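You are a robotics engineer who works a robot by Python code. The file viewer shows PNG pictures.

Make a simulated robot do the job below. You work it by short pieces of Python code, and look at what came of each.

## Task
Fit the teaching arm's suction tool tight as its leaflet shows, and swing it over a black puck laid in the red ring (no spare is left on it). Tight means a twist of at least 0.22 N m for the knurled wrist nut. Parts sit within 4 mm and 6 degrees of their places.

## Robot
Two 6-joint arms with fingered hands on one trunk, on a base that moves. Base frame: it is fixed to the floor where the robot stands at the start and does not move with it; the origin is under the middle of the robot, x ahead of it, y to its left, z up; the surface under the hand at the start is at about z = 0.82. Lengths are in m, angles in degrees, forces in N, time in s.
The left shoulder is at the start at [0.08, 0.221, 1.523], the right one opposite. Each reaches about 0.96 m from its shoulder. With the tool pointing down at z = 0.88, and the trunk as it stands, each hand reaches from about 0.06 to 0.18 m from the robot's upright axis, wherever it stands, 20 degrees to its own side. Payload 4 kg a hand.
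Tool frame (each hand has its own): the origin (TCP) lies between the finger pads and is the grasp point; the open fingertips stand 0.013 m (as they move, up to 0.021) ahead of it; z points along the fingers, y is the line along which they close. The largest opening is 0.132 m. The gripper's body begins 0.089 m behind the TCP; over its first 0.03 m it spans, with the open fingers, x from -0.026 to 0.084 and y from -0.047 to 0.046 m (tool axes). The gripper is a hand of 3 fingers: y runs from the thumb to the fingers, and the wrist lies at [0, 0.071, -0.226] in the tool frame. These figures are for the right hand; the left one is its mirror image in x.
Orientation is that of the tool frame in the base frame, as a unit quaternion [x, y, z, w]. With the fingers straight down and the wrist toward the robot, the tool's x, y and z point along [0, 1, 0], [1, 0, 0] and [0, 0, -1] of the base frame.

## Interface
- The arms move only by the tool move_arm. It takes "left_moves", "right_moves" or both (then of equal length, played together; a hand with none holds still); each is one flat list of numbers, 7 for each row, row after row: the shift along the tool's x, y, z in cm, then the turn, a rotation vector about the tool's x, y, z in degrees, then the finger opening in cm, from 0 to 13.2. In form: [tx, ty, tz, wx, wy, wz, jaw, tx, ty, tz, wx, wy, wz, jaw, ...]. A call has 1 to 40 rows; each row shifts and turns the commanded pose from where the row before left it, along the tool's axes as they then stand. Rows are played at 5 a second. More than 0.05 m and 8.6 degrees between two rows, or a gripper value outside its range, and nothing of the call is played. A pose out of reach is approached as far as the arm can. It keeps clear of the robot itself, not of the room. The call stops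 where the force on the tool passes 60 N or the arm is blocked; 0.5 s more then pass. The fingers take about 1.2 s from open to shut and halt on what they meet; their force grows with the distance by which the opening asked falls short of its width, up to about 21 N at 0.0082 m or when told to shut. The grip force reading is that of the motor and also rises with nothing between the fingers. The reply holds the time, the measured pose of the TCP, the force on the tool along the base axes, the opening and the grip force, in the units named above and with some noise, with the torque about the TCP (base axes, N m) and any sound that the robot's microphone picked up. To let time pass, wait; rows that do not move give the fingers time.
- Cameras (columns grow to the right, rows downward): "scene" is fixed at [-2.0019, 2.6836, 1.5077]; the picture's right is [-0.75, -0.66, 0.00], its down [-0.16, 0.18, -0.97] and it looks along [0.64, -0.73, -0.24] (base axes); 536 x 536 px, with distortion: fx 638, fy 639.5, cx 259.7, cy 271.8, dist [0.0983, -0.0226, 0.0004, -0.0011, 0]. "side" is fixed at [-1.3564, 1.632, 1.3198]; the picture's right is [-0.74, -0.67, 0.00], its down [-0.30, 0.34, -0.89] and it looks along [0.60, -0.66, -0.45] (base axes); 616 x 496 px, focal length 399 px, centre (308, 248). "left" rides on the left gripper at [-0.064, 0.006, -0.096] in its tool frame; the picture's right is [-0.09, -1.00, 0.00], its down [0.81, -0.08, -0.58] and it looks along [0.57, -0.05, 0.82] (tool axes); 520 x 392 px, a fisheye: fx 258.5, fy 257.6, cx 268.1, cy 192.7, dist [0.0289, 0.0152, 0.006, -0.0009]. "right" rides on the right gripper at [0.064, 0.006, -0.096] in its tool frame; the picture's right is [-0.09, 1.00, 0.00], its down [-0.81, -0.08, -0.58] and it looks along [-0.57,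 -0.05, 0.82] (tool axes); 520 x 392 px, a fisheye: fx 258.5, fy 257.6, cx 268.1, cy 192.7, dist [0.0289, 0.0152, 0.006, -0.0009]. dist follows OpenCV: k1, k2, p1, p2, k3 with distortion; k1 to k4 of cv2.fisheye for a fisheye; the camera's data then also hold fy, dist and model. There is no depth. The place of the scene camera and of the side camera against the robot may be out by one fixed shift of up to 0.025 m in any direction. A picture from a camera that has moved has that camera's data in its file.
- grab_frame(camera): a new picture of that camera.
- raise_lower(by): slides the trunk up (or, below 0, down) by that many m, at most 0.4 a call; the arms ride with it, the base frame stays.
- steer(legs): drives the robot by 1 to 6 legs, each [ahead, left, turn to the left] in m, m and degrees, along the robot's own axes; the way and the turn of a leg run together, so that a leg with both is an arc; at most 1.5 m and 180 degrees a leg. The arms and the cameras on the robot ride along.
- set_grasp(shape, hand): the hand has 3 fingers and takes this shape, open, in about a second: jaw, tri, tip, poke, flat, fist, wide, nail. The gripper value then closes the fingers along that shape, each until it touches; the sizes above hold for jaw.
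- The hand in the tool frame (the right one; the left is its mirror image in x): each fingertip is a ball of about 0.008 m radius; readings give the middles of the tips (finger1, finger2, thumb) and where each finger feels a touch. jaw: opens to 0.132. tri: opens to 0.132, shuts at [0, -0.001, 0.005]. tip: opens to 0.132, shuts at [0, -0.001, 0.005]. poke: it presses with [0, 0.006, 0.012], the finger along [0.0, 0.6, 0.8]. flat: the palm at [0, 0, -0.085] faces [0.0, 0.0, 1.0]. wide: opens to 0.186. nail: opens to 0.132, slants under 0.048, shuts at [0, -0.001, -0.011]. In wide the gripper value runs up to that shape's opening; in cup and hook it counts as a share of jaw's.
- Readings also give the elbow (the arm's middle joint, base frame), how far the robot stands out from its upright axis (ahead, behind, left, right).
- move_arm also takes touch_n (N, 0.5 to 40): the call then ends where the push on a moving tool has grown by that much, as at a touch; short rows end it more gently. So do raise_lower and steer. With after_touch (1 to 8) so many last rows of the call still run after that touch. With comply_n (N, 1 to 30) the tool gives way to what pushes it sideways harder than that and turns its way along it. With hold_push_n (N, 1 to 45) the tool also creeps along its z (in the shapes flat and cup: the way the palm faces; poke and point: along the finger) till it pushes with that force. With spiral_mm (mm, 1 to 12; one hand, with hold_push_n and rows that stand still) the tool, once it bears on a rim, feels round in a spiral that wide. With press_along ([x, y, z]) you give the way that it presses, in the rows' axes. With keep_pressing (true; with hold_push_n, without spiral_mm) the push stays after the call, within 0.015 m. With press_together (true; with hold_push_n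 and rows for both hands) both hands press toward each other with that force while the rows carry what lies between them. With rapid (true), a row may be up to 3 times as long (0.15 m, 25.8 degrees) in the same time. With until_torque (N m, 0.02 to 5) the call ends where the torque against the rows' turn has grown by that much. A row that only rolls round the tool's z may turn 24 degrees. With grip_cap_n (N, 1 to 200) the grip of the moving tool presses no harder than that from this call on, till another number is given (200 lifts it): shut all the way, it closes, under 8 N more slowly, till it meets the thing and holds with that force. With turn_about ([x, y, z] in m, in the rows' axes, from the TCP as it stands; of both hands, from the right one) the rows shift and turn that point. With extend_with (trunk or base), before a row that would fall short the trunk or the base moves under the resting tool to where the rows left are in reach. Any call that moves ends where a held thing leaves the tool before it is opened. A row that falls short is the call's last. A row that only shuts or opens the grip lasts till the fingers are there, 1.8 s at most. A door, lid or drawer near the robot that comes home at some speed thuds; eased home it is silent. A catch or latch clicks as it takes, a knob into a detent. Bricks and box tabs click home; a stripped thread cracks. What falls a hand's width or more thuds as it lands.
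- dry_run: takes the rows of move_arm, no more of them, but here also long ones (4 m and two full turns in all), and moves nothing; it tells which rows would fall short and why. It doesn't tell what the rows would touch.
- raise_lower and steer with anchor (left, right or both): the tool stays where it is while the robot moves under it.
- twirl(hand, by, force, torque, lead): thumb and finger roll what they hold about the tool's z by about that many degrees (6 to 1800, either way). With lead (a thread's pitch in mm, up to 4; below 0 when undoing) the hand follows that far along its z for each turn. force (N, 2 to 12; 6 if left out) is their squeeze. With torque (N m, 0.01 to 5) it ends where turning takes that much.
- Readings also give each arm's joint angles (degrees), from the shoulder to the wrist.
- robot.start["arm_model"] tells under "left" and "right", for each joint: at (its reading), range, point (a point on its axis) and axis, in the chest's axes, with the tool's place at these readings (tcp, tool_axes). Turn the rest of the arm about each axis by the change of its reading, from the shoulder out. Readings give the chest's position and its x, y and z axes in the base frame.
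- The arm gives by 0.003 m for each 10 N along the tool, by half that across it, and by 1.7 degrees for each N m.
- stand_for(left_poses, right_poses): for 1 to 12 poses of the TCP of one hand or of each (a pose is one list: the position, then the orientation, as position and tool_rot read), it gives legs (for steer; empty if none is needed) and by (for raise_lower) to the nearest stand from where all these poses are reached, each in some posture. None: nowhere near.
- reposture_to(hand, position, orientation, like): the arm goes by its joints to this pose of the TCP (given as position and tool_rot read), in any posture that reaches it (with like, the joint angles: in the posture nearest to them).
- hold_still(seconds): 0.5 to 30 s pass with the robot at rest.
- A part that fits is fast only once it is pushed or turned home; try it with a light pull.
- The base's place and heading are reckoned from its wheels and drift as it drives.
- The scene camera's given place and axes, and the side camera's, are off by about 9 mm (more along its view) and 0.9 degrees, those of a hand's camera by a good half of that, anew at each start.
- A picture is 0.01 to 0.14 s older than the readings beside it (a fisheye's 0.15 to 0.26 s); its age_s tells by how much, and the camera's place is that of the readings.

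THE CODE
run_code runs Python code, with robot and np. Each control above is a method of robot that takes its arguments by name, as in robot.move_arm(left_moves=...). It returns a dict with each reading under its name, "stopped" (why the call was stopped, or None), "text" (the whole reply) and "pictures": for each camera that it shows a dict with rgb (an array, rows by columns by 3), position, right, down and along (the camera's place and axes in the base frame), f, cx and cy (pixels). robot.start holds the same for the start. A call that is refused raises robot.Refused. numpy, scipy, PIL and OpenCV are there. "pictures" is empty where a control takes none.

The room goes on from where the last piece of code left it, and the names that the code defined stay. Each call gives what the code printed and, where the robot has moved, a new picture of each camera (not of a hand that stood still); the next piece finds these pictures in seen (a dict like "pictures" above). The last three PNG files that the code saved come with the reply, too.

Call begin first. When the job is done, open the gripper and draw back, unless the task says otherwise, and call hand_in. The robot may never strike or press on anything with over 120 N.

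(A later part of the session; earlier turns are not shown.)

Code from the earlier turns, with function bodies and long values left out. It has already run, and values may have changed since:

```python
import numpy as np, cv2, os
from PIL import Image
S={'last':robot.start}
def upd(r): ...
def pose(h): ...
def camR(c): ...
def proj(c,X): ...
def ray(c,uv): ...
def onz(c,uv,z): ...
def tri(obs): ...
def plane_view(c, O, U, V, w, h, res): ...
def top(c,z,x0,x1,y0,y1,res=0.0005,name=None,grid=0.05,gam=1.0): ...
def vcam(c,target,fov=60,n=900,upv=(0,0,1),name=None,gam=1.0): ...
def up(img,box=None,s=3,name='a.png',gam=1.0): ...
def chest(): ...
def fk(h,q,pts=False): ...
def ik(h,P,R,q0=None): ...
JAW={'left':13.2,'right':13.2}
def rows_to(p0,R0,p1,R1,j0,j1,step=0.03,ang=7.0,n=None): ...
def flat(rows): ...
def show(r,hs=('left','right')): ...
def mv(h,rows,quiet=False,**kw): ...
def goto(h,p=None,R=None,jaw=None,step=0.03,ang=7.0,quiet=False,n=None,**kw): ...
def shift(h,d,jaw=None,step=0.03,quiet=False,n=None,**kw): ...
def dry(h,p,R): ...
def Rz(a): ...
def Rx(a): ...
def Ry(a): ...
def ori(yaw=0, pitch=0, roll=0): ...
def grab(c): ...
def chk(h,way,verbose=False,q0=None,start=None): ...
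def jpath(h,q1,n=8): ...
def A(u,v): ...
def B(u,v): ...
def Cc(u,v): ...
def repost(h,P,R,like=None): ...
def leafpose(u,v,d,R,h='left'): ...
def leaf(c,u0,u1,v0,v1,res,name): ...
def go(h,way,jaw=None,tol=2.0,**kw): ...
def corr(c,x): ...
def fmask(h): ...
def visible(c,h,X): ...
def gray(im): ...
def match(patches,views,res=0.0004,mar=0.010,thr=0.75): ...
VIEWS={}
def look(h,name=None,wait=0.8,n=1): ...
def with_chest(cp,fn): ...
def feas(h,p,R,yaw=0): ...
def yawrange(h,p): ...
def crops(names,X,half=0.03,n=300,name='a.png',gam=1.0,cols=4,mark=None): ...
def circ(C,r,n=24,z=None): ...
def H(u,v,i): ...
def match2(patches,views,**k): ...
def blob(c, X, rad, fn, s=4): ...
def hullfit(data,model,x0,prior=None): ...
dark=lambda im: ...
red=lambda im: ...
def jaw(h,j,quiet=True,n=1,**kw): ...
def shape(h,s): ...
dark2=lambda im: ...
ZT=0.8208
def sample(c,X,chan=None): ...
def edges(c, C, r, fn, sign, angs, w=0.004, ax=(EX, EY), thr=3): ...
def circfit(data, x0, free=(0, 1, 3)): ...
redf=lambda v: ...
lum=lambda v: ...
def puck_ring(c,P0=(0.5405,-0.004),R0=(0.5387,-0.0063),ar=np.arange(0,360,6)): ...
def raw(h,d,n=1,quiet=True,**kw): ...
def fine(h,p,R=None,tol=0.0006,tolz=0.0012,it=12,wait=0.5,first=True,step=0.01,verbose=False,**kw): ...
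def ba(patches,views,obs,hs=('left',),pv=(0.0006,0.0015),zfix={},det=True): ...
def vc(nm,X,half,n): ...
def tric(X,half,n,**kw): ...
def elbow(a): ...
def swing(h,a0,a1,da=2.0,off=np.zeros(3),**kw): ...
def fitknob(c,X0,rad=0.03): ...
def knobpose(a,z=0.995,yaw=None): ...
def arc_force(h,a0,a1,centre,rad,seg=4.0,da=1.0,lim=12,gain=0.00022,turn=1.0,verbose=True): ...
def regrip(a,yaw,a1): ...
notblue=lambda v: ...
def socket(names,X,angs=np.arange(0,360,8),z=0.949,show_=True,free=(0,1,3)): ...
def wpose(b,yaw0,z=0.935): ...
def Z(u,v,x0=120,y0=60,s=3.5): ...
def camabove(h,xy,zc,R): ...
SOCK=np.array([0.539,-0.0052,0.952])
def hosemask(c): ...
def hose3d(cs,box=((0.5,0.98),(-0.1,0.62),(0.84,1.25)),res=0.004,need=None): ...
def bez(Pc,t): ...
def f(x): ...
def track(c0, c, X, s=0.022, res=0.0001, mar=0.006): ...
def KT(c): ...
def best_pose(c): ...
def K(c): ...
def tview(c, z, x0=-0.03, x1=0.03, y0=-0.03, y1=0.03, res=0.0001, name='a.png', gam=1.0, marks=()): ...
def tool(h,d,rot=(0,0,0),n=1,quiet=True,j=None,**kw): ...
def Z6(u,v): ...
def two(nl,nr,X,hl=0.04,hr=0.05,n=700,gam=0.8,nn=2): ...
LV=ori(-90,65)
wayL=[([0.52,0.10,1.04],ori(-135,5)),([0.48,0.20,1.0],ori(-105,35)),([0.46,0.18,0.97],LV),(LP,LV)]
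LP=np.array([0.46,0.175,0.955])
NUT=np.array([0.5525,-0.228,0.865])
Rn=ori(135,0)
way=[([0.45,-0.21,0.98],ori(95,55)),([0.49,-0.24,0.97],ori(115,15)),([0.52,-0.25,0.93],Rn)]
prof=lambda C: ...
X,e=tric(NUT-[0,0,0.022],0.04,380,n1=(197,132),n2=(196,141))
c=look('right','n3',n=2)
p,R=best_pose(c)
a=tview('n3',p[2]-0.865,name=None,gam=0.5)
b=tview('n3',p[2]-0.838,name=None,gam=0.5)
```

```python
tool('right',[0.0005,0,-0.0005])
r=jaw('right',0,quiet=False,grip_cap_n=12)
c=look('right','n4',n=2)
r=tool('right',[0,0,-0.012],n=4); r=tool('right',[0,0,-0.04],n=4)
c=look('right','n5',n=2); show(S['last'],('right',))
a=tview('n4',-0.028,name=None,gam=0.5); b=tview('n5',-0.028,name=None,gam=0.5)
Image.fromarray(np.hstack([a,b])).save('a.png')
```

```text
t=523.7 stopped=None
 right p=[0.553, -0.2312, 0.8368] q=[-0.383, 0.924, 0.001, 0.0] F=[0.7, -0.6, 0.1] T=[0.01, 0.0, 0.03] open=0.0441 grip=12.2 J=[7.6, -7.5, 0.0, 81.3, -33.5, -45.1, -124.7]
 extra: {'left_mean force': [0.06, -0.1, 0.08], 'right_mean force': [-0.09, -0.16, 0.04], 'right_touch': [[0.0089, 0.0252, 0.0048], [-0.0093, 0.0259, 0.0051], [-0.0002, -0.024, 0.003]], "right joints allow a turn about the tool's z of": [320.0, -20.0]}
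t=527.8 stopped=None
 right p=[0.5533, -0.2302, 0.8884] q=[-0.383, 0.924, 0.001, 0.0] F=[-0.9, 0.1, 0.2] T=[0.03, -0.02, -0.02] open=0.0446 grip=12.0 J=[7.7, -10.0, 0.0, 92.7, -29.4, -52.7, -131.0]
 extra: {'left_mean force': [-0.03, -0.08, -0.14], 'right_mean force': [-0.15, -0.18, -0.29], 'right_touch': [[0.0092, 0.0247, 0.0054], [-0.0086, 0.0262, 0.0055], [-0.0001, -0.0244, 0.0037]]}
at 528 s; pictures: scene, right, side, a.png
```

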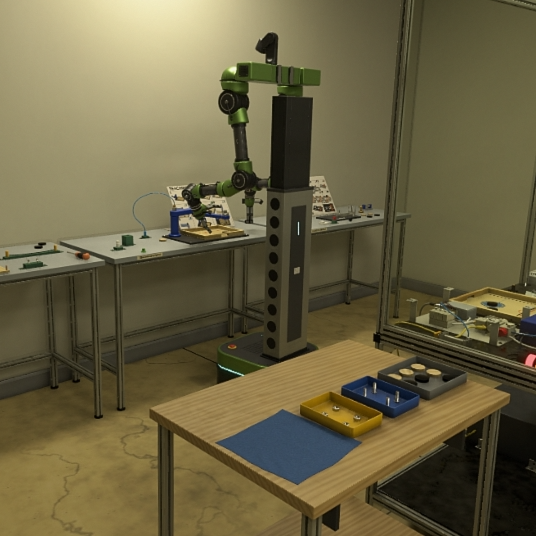

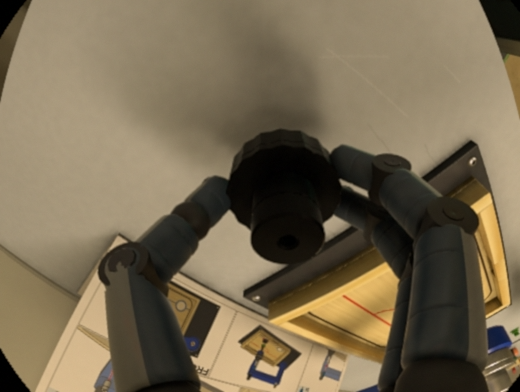

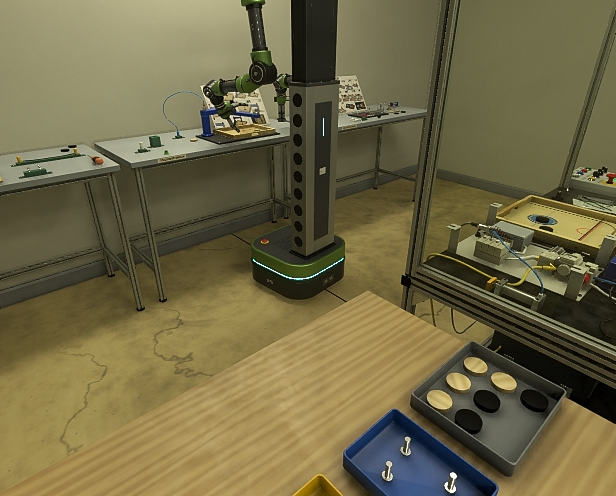

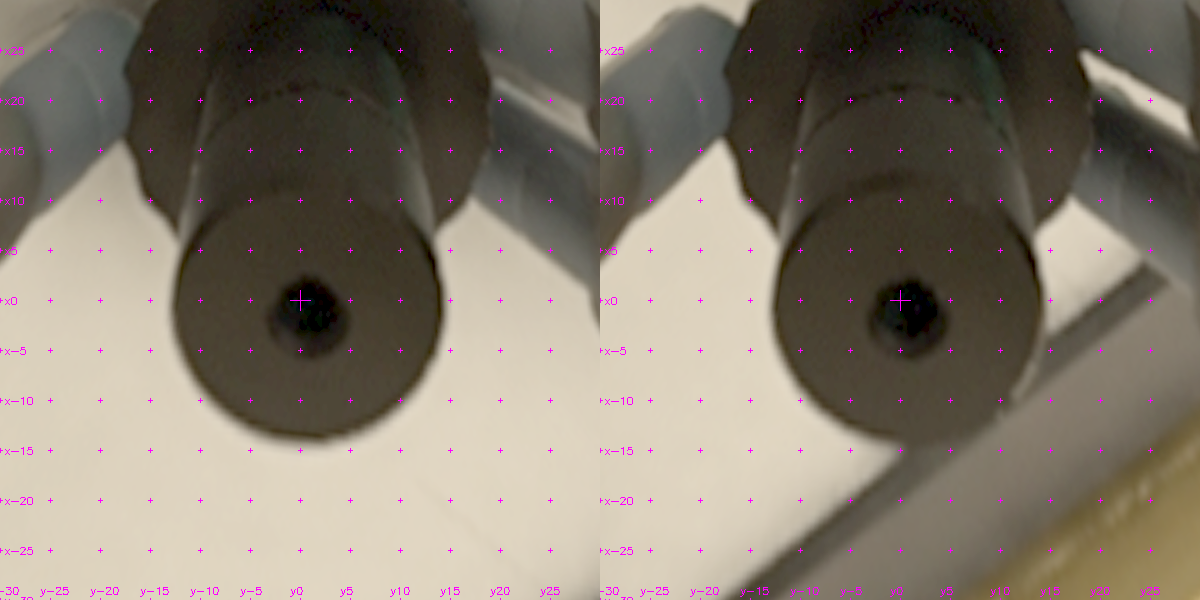

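```python
q=[-30,0,0,100,-30,-80,-120]
for y in range(150,226,10):
    q,e=ik('right',np.r_[SOCK[:2],0.965],ori(y,0),q); print(y,q,e)
q=[-30,0,0,100,-30,-80,-120]
for y in range(140,70,-10):
    q,e=ik('right',np.r_[SOCK[:2],0.965],ori(y,0),q); print(y,q,e)
NOFF=np.array([-0.0007,0.0009,0])
R=ori(185,0)
way=[([0.553,-0.23,1.01],Rn),([0.545,-0.12,1.02],ori(160,0)),(np.r_[SOCK[:2],1.01]-R@NOFF,R)]
print(chk('right',way))
```

```text
150 [ -31.    -8.     0.   103.4  -35.3  -76.4 -116.2] 0.0
160 [ -29.8   -9.6    0.   104.8  -31.5  -70.1 -125.9] 0.0
170 [ -28.2  -10.9    0.   106.   -26.1  -64.4 -136.8] 0.0
180 [ -26.2  -11.9    0.   106.9  -19.2  -59.7 -149.2] 0.0
190 [ -24.   -12.6    0.   107.5  -10.8  -56.4 -163. ] 0.0
200 [ -24.   -13.     0.   107.7   -6.5  -54.9 -172. ] 9.3
210 [ -27.7  -13.9    0.   107.8  -10.2  -53.  -172. ] 33.4
220 [ -31.4  -15.3    0.   107.8  -14.2  -50.2 -172. ] 57.0
140 [ -31.8   -6.3    0.   101.7  -37.9  -82.9 -107.4] 0.0
130 [-32.3  -4.5   0.   99.9 -39.5 -89.4 -99.3] 0.0
120 [-32.4  -2.6   0.   97.9 -40.1 -95.8 -91.5] 0.0
110 [ -32.1   -0.8    0.    95.9  -39.8 -101.9  -83.9] 0.0
100 [ -31.6    1.     0.    93.9  -38.7 -107.7  -76.3] 0.0
90 [ -30.8    2.7    0.    91.9  -36.8 -113.2  -68.4] 0.0
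80 [ -29.3    2.8    0.    91.5  -33.5 -115.   -60.5] 10.0
[([7.6, -10.7, 0.0, 113.3, -24.5, -70.9, -141.0], 0), ([-8.8, -14.2, 0.0, 118.1, -19.4, -68.9, -149.8], 0), ([-24.9, -11.9, 0.0, 114.4, -14.0, -65.1, -158.3], 0)]
at 528 s; pictures: none, as the robot has not moved
```

```python
go('right',way,step=0.025,quiet=True)
def two(nl,nr,X,hl=0.05,hr=0.05,n=700,gam=0.65,nn=3,marks=()):
    cl=look('left',nl,n=nn); cr=look('right',nr,wait=0,n=3); print('L',best_pose(cl)[0],S['last'].get('left_mean force'),'R',best_pose(cr)[0],S['last'].get('right_mean force'))
    ax=[np.array([np.r_[X[:2],z] for z in np.arange(0.85,1.12,0.01)])]+list(marks)
    a=crops([nl],X,hl,n,None,gam=gam,mark=ax); b=crops([nr],X,hr,n,None,gam=gam,mark=ax)
    print('picture-right dirs L',vc(nl,X,hl,n)['right'][:2],'R',vc(nr,X,hr,n)['right'][:2],'mm/px %.3f %.3f'%(2000*hl/n,2000*hr/n))
    Image.fromarray(np.hstack([a,b])).save('a.png')
two('lv2','n6',np.r_[SOCK[:2],0.975],hl=0.06,hr=0.05)
```

```text
L [0.4591 0.1749 0.9526] [-0.05, 0.19, 0.3] R [ 0.5385 -0.006   1.0084] [-0.23, 0.21, -0.34]
picture-right dirs L [-0.8847 -0.4661] R [0.9971 0.0766] mm/px 0.171 0.143
at 534 s; pictures: scene, right, side, a.png
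```

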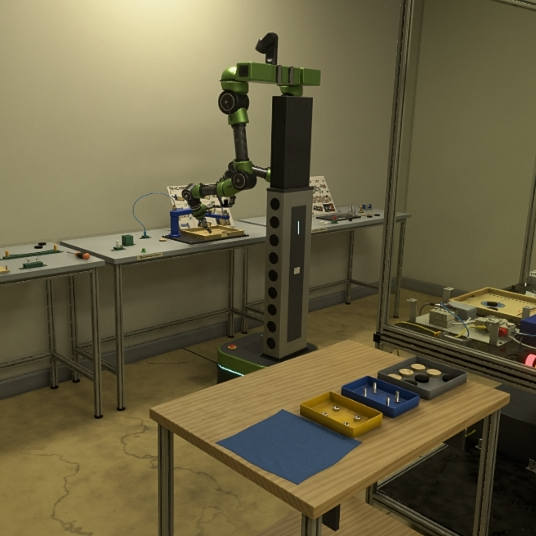

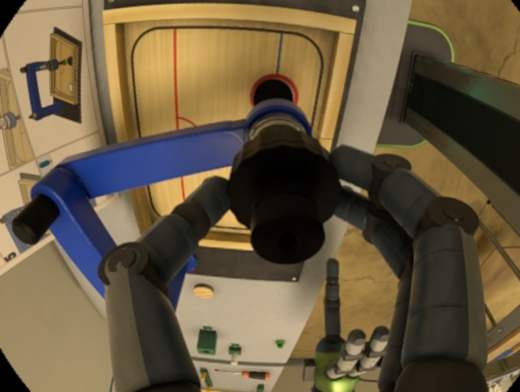

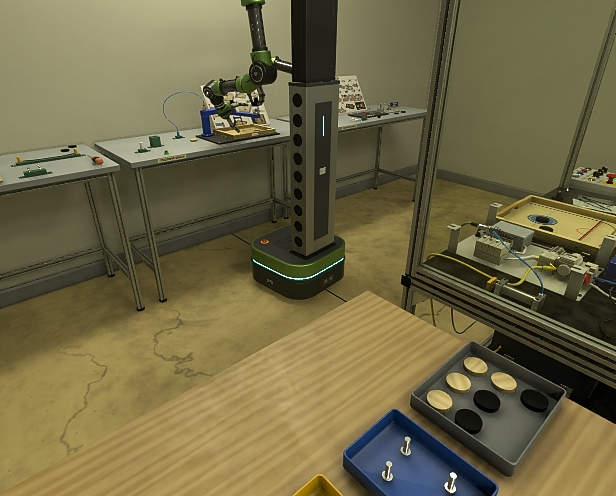

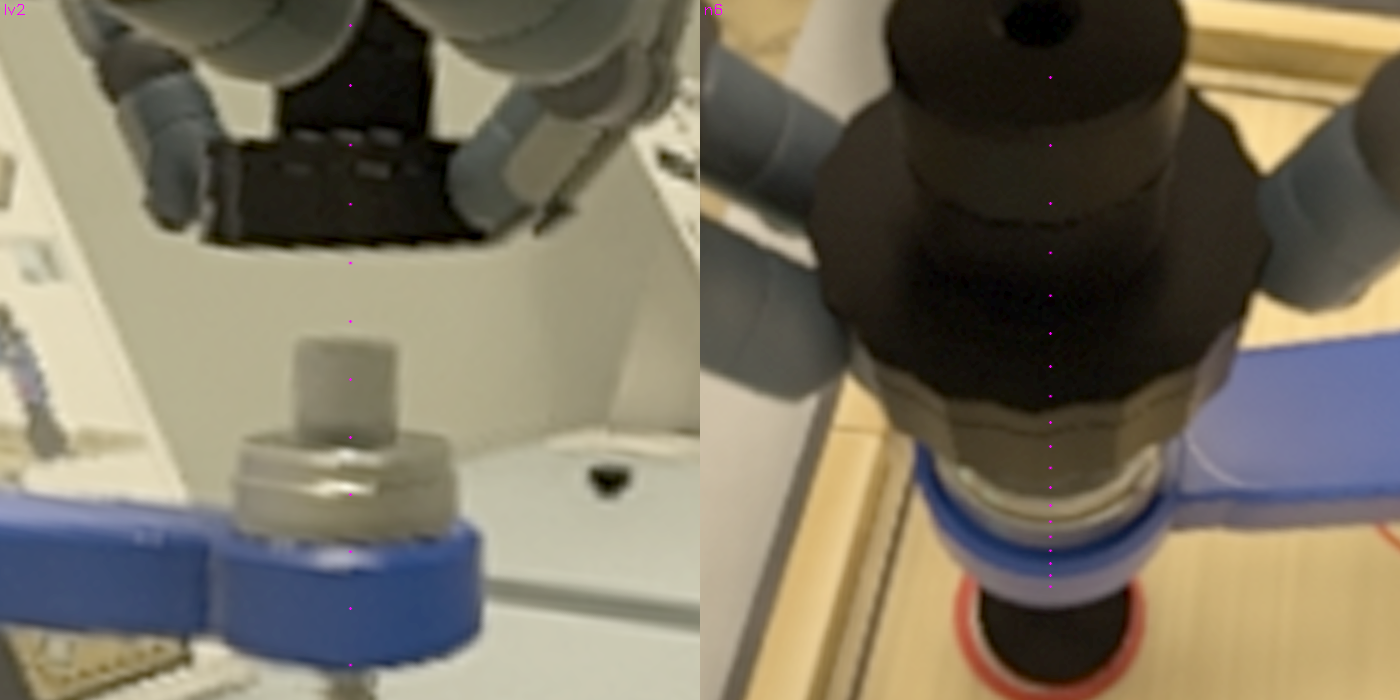

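```python
R=ori(115,0)
go('right',(np.r_[SOCK[:2]+[0.0005,0],1.0]-R@NOFF,R),quiet=True)
r=raw('right',[0,0,-0.018],9,touch_n=3)
two('lv3','n7',np.r_[SOCK[:2],0.96],hl=0.05,hr=0.045)
```

```text
L [0.4591 0.1751 0.9527] [0.23, 0.09, -0.03] R [ 0.5388 -0.0055  0.9844] [0.16, -0.24, -0.23]
picture-right dirs L [-0.8851 -0.4654] R [ 0.4166 -0.9091] mm/px 0.143 0.129
at 539 s; pictures: scene, right, side, a.png
```

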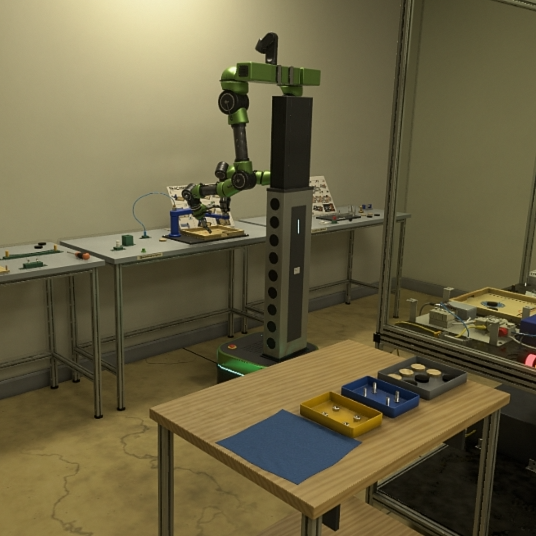

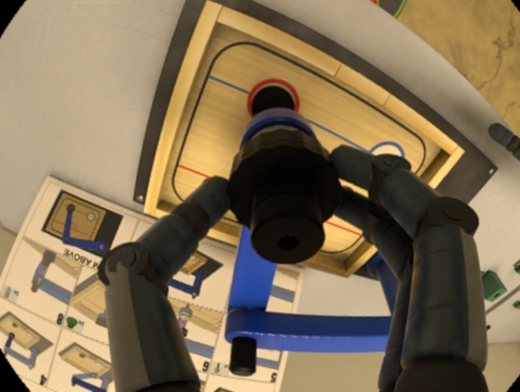

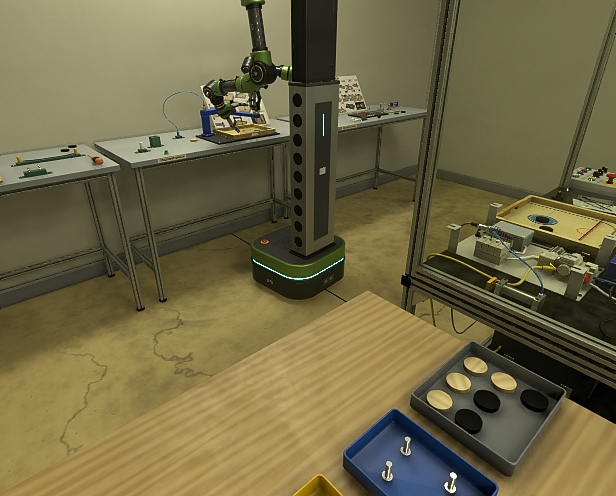

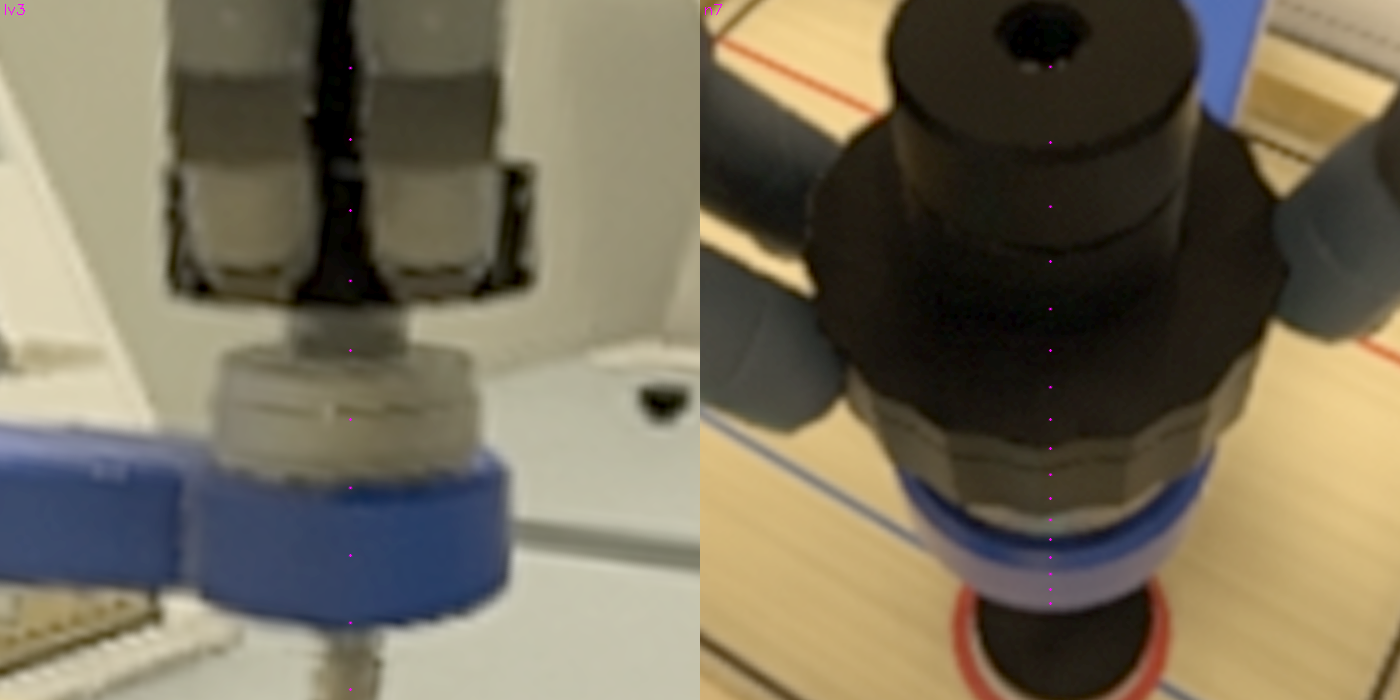

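```python
raw('right',[0.0012,-0.001,-0.004],3)
r=raw('right',[0,0,-0.024],20,touch_n=3,quiet=False)
two('lv4','n8',np.r_[SOCK[:2],0.955],hl=0.05,hr=0.045); show(S['last'],('right',))
```

```text
t=542.0 stopped=stopped in row 5 (right hand): the force on the tool changed by as much as was asked; the commanded pose now lies on the row's line, as far along as the tool got
 right p=[0.5409, -0.0068, 0.9771] q=[-0.216, 0.976, -0.001, 0.0] F=[-0.2, 0.0, -0.7] T=[0.02, -0.02, 0.04] open=0.0447 grip=11.8 J=[-32.2, -2.1, 0.0, 99.8, -40.5, -100.6, -89.3]
 extra: {'right_touch': [[0.0092, 0.0248, 0.005], [-0.0095, 0.0263, 0.0054], [-0.0008, -0.0242, 0.0034]], "right joints allow a turn about the tool's z of": [20.0, -80.0], 'stopped in row 5 (right hand)': "the force on the tool changed by as much as was asked; the commanded pose now lies on the row's line, as far along as the tool got"}
L [0.4591 0.1751 0.9527] [0.28, 0.0, -0.16] R [ 0.5405 -0.0071  0.9778] [-0.07, 0.04, -0.1]
picture-right dirs L [-0.8851 -0.4654] R [ 0.4462 -0.8949] mm/px 0.143 0.129
t=542.8 stopped=None
 right p=[0.5409, -0.0068, 0.9772] q=[-0.216, 0.976, -0.001, 0.0] F=[0.1, -0.3, 0.3] T=[-0.01, 0.02, 0.01] open=0.0447 grip=11.9 J=[-32.2, -2.1, 0.0, 99.8, -40.5, -100.6, -89.3]
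 extra: {'left_mean force': [0.28, 0.0, -0.16], 'right_mean force': [-0.07, 0.04, -0.1], 'right_touch': [[0.0085, 0.025, 0.0049], [-0.0088, 0.0266, 0.0052], [0.0002, -0.0238, 0.004]]}
at 543 s; pictures: scene, right, side, a.png
```

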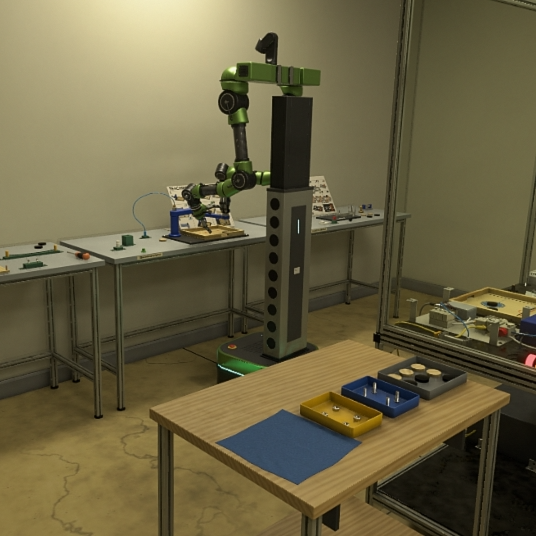

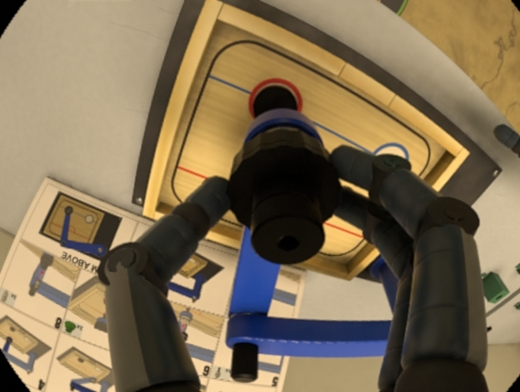

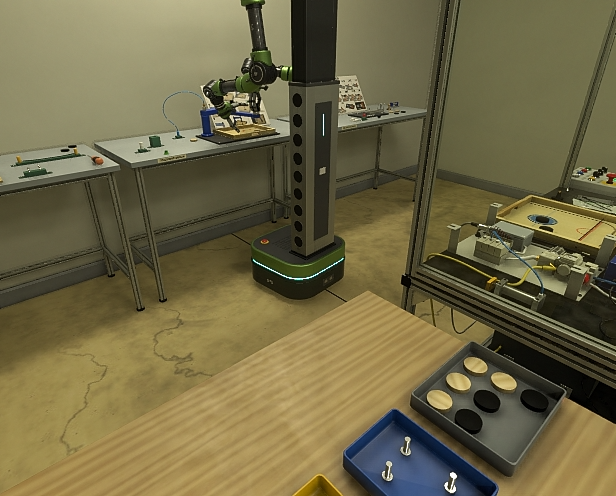

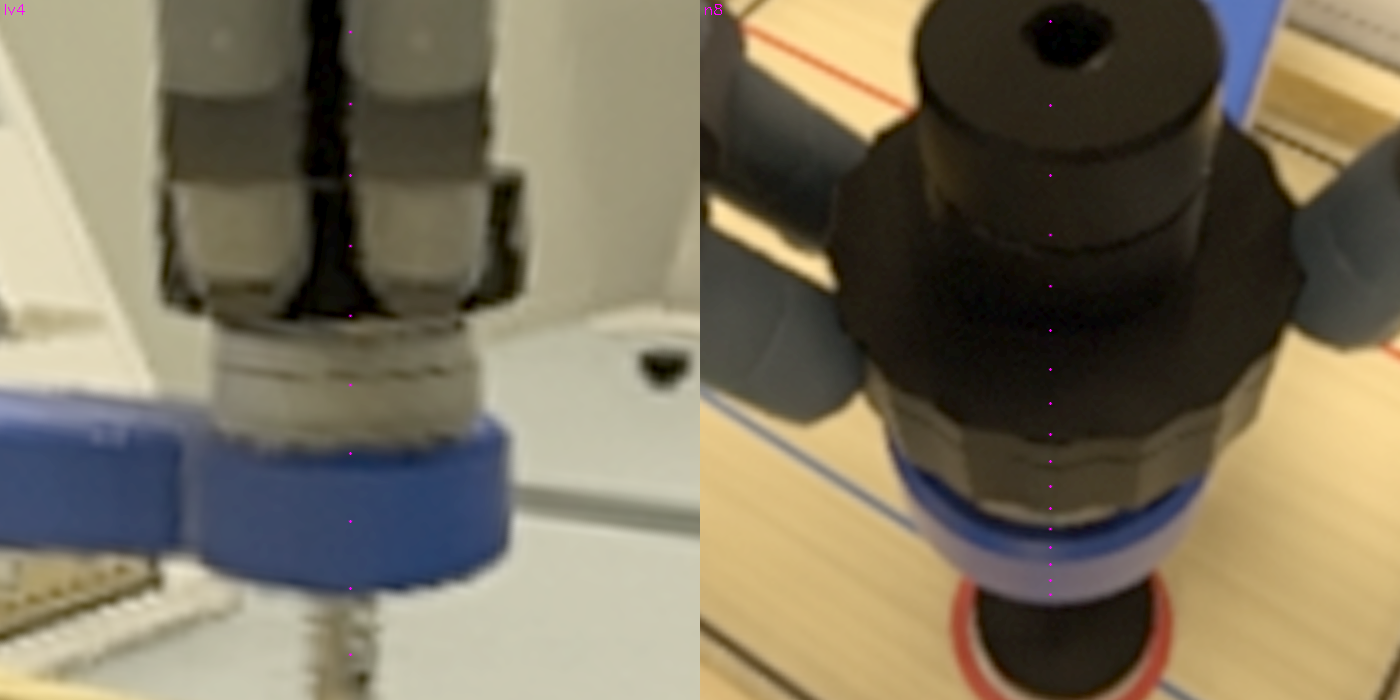

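```python
raw('right',[-0.0008,0.0008,0.001],2)
r=raw('right',[0,0,-0.016],16,touch_n=3,quiet=False)
two('lv5','n9',np.r_[SOCK[:2],0.955],hl=0.05,hr=0.045); show(S['last'],('right',))
```

```text
t=546.6 stopped=stopped in row 14 (right hand): the force on the tool changed by as much as was asked; the commanded pose now lies on the row's line, as far along as the tool got
 right p=[0.5392, -0.0061, 0.9674] q=[-0.216, 0.976, 0.0, -0.001] F=[-1.0, 1.4, 0.7] T=[0.0, 0.0, -0.01] open=0.0448 grip=12.5 J=[-32.5, -2.2, 0.0, 98.3, -40.3, -99.5, -88.1]
 extra: {'right_touch': [[0.0089, 0.0256, 0.004], [-0.0089, 0.0257, 0.0053], [0.0003, -0.024, 0.0041]], "right joints allow a turn about the tool's z of": [20.0, -80.0], 'stopped in row 14 (right hand)': "the force on the tool changed by as much as was asked; the commanded pose now lies on the row's line, as far along as the tool got"}
L [0.4592 0.1752 0.9526] [0.31, -0.03, -0.14] R [ 0.5396 -0.0056  0.968 ] [-0.88, 0.84, -0.11]
picture-right dirs L [-0.8852 -0.4652] R [ 0.4241 -0.9056] mm/px 0.143 0.129
t=547.4 stopped=None
 right p=[0.5392, -0.0062, 0.9675] q=[-0.216, 0.976, -0.001, 0.0] F=[-1.3, -0.4, -0.8] T=[0.01, 0.0, -0.01] open=0.0448 grip=12.1 J=[-32.4, -2.2, 0.0, 98.3, -40.3, -99.5, -88.1]
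 extra: {'left_mean force': [0.31, -0.03, -0.14], 'right_mean force': [-0.88, 0.84, -0.11], 'right_touch': [[0.0091, 0.0251, 0.0045], [-0.0083, 0.0258, 0.0057], [0.0, -0.0237, 0.0033]]}
at 547 s; pictures: scene, right, side, a.png
```

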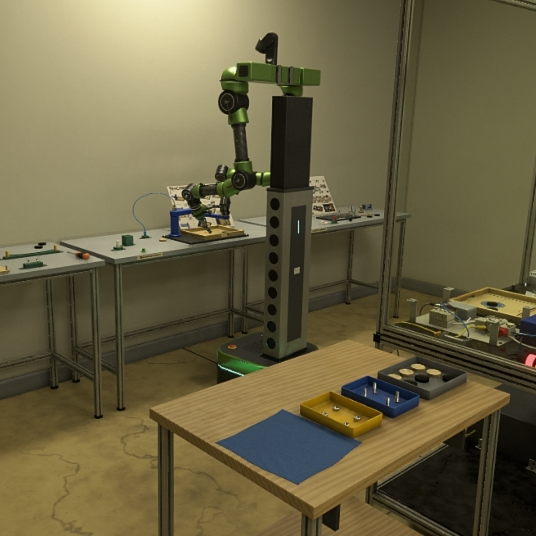

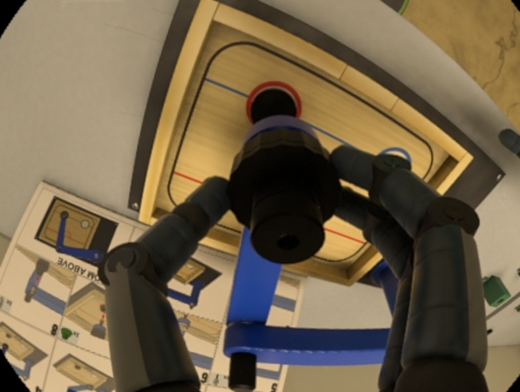

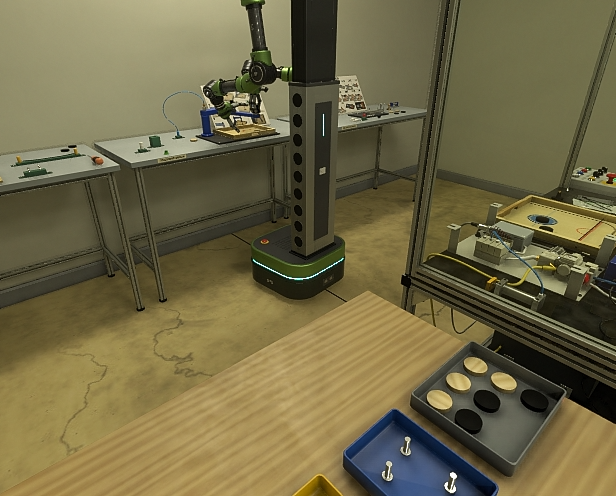

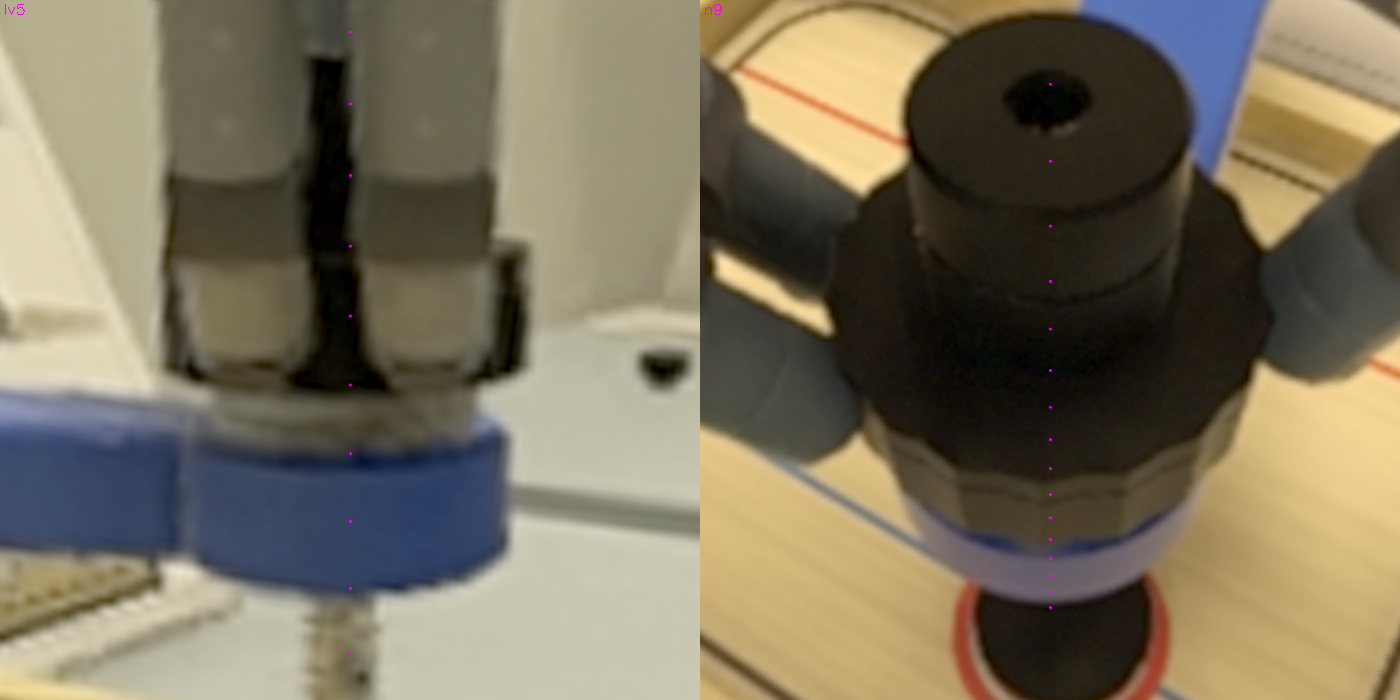

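```python
def yaw_of(R): return np.degrees(np.arctan2(R[1,1],R[0,1]))%360
NLOG=[]
def turn(deg,per=6.0,push=3.0,ut=None,h='right',cor=True):
    n=int(np.ceil(abs(deg)/per)); kw={}
    if push: kw['hold_push_n']=push
    if ut: kw['until_torque']=ut
    p,R=pose(h); F=np.array(S['last'].get(h+'_mean force',[0,0,0])); d=R.T@np.r_[np.clip(F[:2]*0.0002,-.0008,.0008),0]*100*cor
    rows=[[0,0,0,0,0,deg/n,JAW[h]] for i in range(n)]; rows[0][0]=d[0]; rows[0][1]=d[1]
    r=mv(h,rows,True,turn_about=[float(x) for x in NOFF],**kw); T1=r[h+'_torque']
    snd={k:v for k,v in r.items() if 'sound' in k or 'heard' in k or 'micro' in k}
    Ts=[]
    for i in range(3): r2=upd(robot.hold_still(seconds=0.5)); Ts.append(r2[h+'_torque'])
    p,R=pose(h); print('yaw %.1f'%yaw_of(R),p+R@NOFF,'F',r2[h+'_mean force'],'Tend',T1,'T',np.mean(Ts,0).round(3),'open',r2[h+'_opening'],snd,r['stopped'] or '')
    NLOG.append((yaw_of(R),p[2],np.mean(Ts,0)[2])); return r
for i in range(3): r=turn(-24,push=2.5,ut=0.2)
print(r['text'][-600:])
```

```text
t=548.5 stopped=stopped in row 3 (right hand): the torque grew by the amount asked; the commanded pose is now the measured one
 right p=[0.5415, -0.0073, 0.968] q=[-0.272, 0.962, 0.002, 0.001] F=[1.6, -1.2, 0.1] T=[0.02, 0.01, 0.09] open=0.0455 grip=11.8 J=[-32.4, -3.5, 0.0, 99.7, -40.1, -95.0, -93.1]
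 extra: {'right_touch': [[0.0098, 0.025, 0.0048], [-0.0086, 0.0251, 0.0054], [-0.001, -0.0258, 0.004]], "right joints allow a turn about the tool's z of": [30.0, -70.0], 'stopped in row 3 (right hand)': 'the torque grew by the amount asked; the commanded pose is now the measured one'}
yaw 121.5 [ 0.5413 -0.0059  0.9681] F [1.83, -0.87, -0.47] Tend [0.02, 0.01, 0.09] T [-0.01   0.    -0.003] open 0.0453 {} stopped in row 3 (right hand): the torque grew by the amount asked; the commanded pose is now the measured one
t=551.1 stopped=stopped in row 3 (right hand): the torque grew by the amount asked; the commanded pose is now the measured one
 right p=[0.5427, -0.0063, 0.9679] q=[-0.32, 0.947, 0.003, 0.0] F=[1.8, 2.1, -0.5] T=[0.04, 0.03, 0.0] open=0.0456 grip=12.2 J=[-32.2, -4.4, 0.0, 100.5, -39.6, -91.3, -97.7]
 extra: {'right_touch': [[0.0089, 0.0252, 0.0043], [-0.0084, 0.0237, 0.0053], [0.0012, -0.0256, 0.0028]], "right joints allow a turn about the tool's z of": [40.0, -60.0], 'stopped in row 3 (right hand)': 'the torque grew by the amount asked; the commanded pose is now the measured one'}
yaw 127.5 [ 0.5426 -0.0052  0.9679] F [2.12, 1.6, -0.92] Tend [0.04, 0.03, 0.0] T [0.023 0.023 0.007] open 0.0456 {} stopped in row 3 (right hand): the torque grew by the amount asked; the commanded pose is now the measured one
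t=553.6 stopped=stopped in row 3 (right hand): the torque grew by the amount asked; the commanded pose is now the measured one
 right p=[0.5431, -0.0042, 0.9669] q=[-0.359, 0.933, 0.004, 0.0] F=[3.5, -0.1, -0.3] T=[0.03, 0.02, 0.06] open=0.0445 grip=11.6 J=[-31.9, -4.9, 0.0, 101.1, -38.7, -88.4, -101.6]
 extra: {'right_touch': [[0.0111, 0.025, 0.0047], [-0.0084, 0.0231, 0.0041], [0.0009, -0.0242, 0.0025]], "right joints allow a turn about the tool's z of": [40.0, -60.0], 'stopped in row 3 (right hand)': 'the torque grew by the amount asked; the commanded pose is now the measured one'}
yaw 131.9 [ 0.5425 -0.0028  0.967 ] F [2.87, 0.52, 0.29] Tend [0.03, 0.02, 0.06] T [0.057 0.01  0.033] open 0.0447 {} stopped in row 3 (right hand): the torque grew by the amount asked; the commanded pose is now the measured one
5, 0.0047], [-0.0084, 0.0231, 0.0041], [0.0009, -0.0242, 0.0025]]
right_joint angles: [-31.9, -4.9, 0.0, 101.1, -38.7, -88.4, -101.6]
right_elbow: [0.2038, -0.1391, 1.1963]
right joints allow a turn about the tool's z of: [40.0, -60.0]
trunk travel left (down, up): [-0.824, 0.016]
robot x, y, heading: [0.1203, 0.0808, 0.4]
stands out: [0.48, 0.29, 0.327, 0.319]
chest position: [0.1202, 0.0818, 1.5722]
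chest axes: [[1.0, 0.0028, -0.0019], [-0.0028, 1.0, -0.0003], [0.0019, 0.0003, 1.0]]
stopped in row 3 (right hand): the torque grew by the amount asked; the commanded pose is now the measured one
at 555 s; pictures: scene, right, side
```

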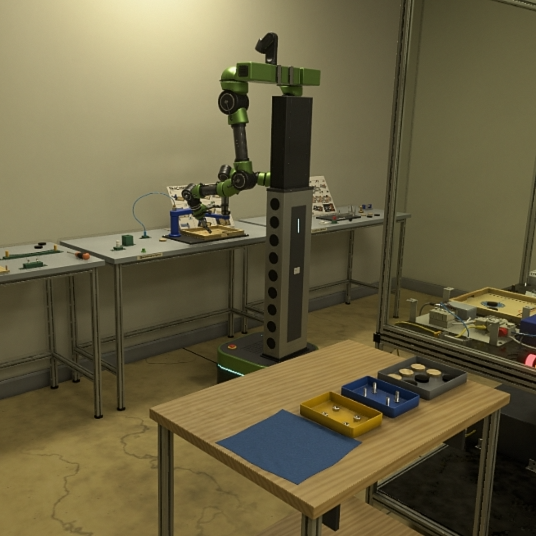

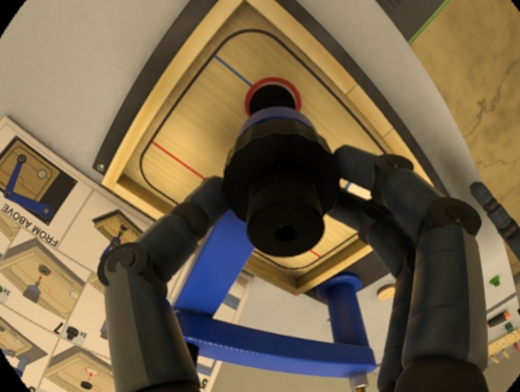

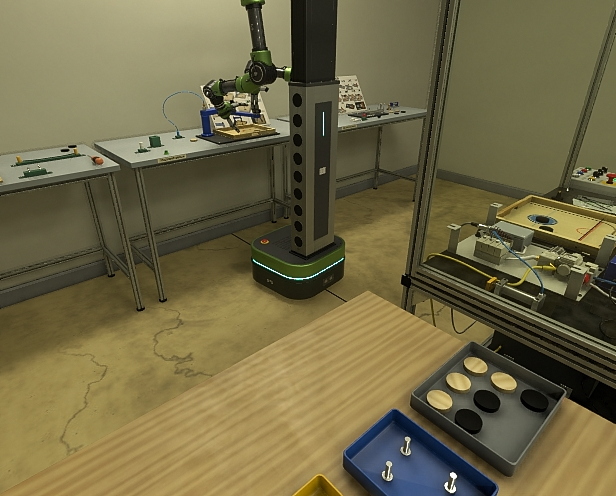

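```python
two('lv6','n10',np.r_[SOCK[:2],0.955],hl=0.05,hr=0.045); show(S['last'],('right',))
a=tview('n9',-0.001,-0.035,0.04,-0.0375,0.0375,name=None,gam=0.45); b=tview('n10',-0.001,-0.035,0.04,-0.0375,0.0375,name=None,gam=0.45)
Image.fromarray(np.hstack([a,b])).save('b.png')
```

```text
L [0.4592 0.1758 0.9525] [-0.07, 0.31, 0.14] R [ 0.5428 -0.0043  0.9677] [2.88, 0.92, -0.2]
picture-right dirs L [-0.8858 -0.4641] R [ 0.6953 -0.7187] mm/px 0.143 0.129
t=556.0 stopped=None
 right p=[0.5433, -0.0046, 0.9679] q=[-0.358, 0.934, 0.004, -0.001] F=[3.5, 0.2, 0.5] T=[0.05, 0.04, 0.01] open=0.0447 grip=11.8 J=[-32.0, -4.9, 0.0, 101.1, -38.7, -88.5, -101.4]
 extra: {'left_mean force': [-0.07, 0.31, 0.14], 'right_mean force': [2.88, 0.92, -0.2], 'right_touch': [[0.0112, 0.026, 0.005], [-0.0087, 0.0234, 0.0052], [0.0005, -0.0253, 0.0028]]}
at 556 s; pictures: scene, side, a.png, b.png
```

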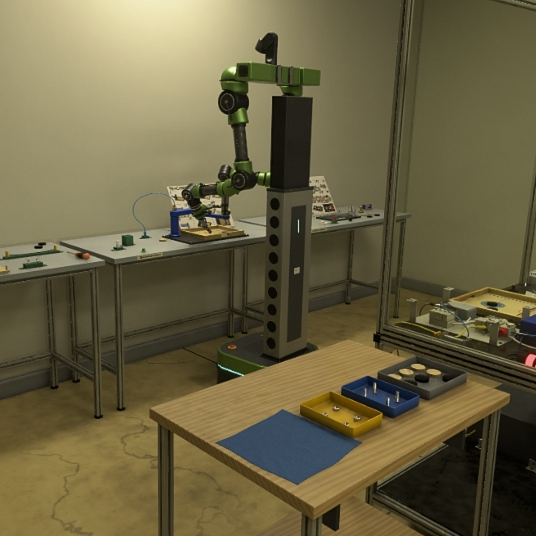

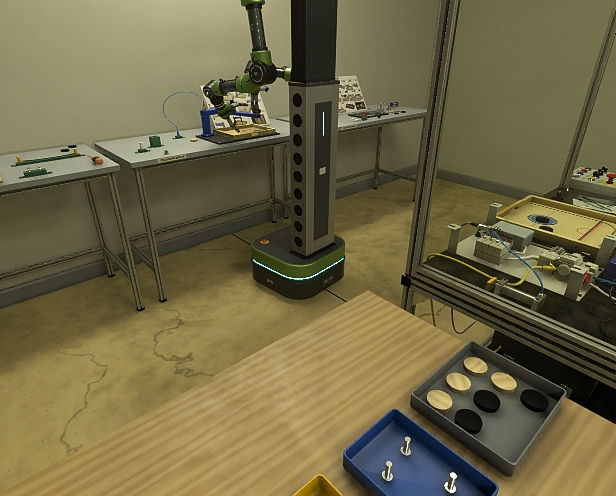

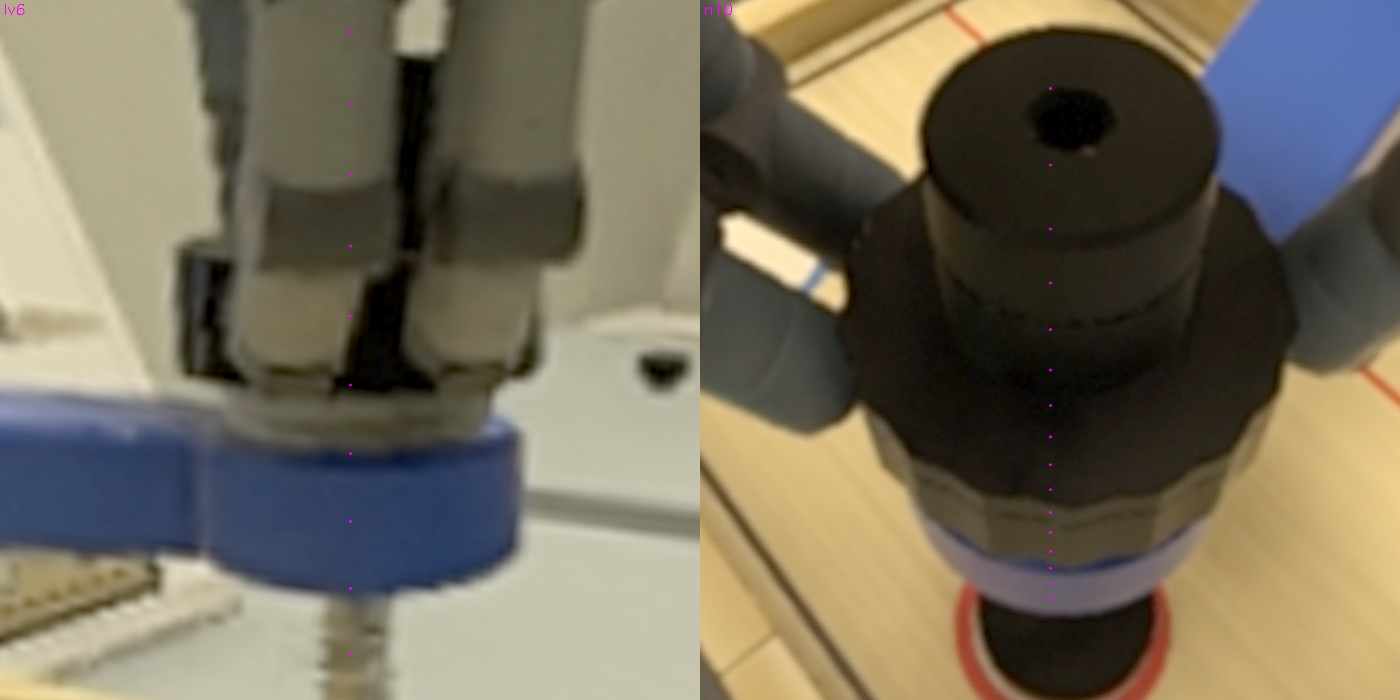

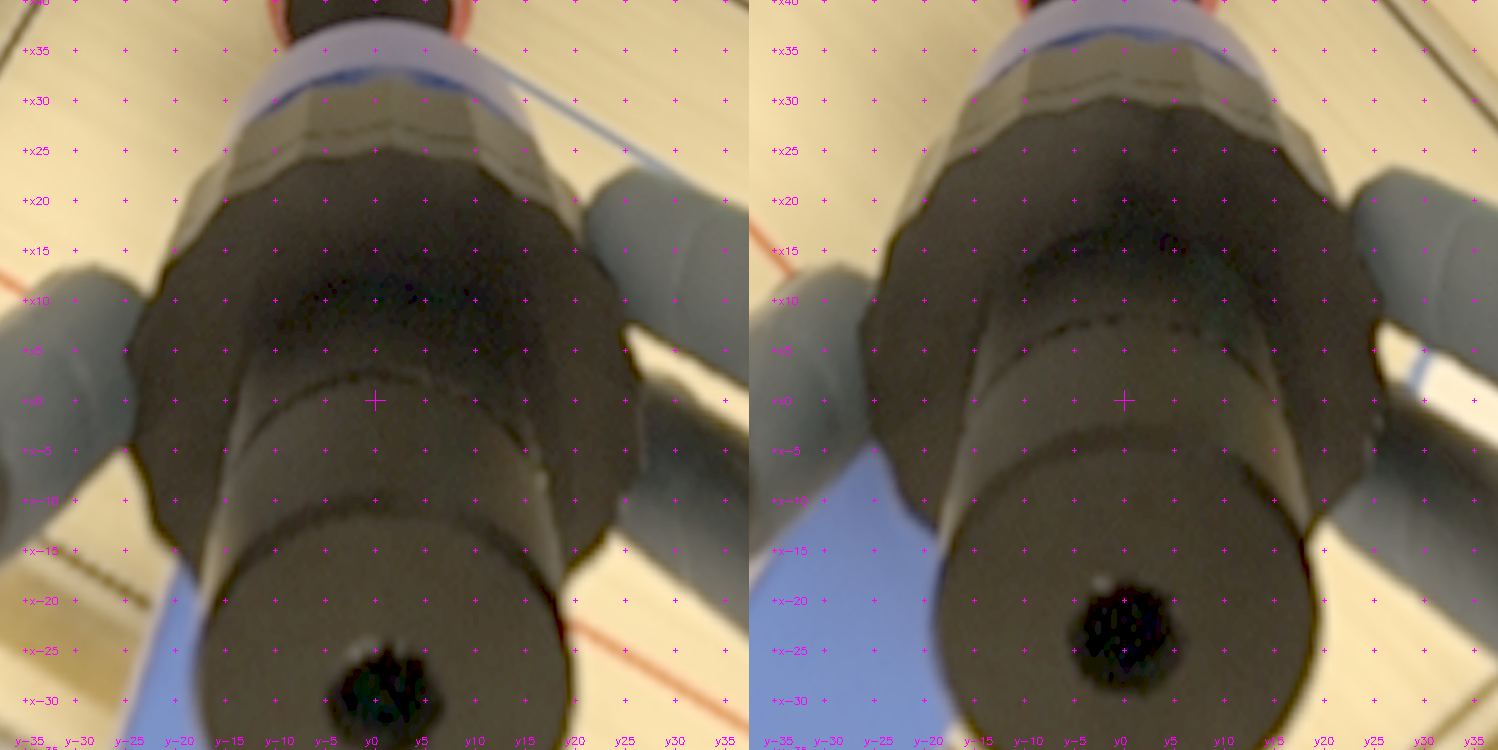

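```python
jaw('right',5.5); jaw('right',7.0)
def nut_in_tool(c,ztop=None,verbose=True):
    # top face of the nut's tube: outer edge against the background (far side) and the hole
    t=KT(c); p,R=best_pose(c)
    zt=p[2]-ztop
    im=plane_view(t,[0.02,-0.02,zt],[0,1,0],[-1,0,0],0.04,0.04,0.0001).astype(np.float32).mean(2); im=cv2.GaussianBlur(im,(0,0),4)
    yy,xx=np.mgrid[-70:71,-70:71]; rr=np.hypot(xx,yy); ker=np.where(rr<34,-1.0/(rr<34).sum(),np.where((rr>42)&(rr<68),1.0/((rr>42)&(rr<68)).sum(),0)).astype(np.float32)
    sc=cv2.filter2D(np.minimum(im,35),-1,ker); sc[:70]=sc[-70:]=-9; sc[:,:70]=sc[:,-70:]=-9; iy,ix=np.unravel_index(sc.argmax(),sc.shape)
    x=np.array([0.02-iy*0.0001,-0.02+ix*0.0001,zt])
    if verbose: print('nut in tool mm',x*1000,'world',p+R@x,'score %.1f'%sc.max())
    return x
c=look('right','n11',n=3); x=nut_in_tool(c,0.9955); nut_in_tool(VIEWS['n9'],0.9965); nut_in_tool(VIEWS['n3'],0.865)
p,R=best_pose(c); W=p+R@x
Rb=ori(188,0); go('right',(np.r_[W[:2],0.9675]-Rb@np.array([0,0.0009,0]),Rb),quiet=True)
c=look('right','n12',n=3); x=nut_in_tool(c,0.9955)
tview('n12',x[2],-0.035,0.04,-0.0375,0.0375,name='a.png',gam=0.45)
```

```text
nut in tool mm [  2.       0.3    -27.8631] world [ 0.5408 -0.0059  0.9955] score 10.3
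nut in tool mm [ -1.5     0.9   -28.548] world [ 0.5406 -0.0041  0.9965] score 11.8
nut in tool mm [  0.3      0.7    -28.1113] world [ 0.553  -0.2301  0.865 ] score 11.6
nut in tool mm [-10.       1.1    -28.5015] world [0.5384 0.0035 0.9955] score 11.2
at 562 s; pictures: scene, right, side, a.png
```

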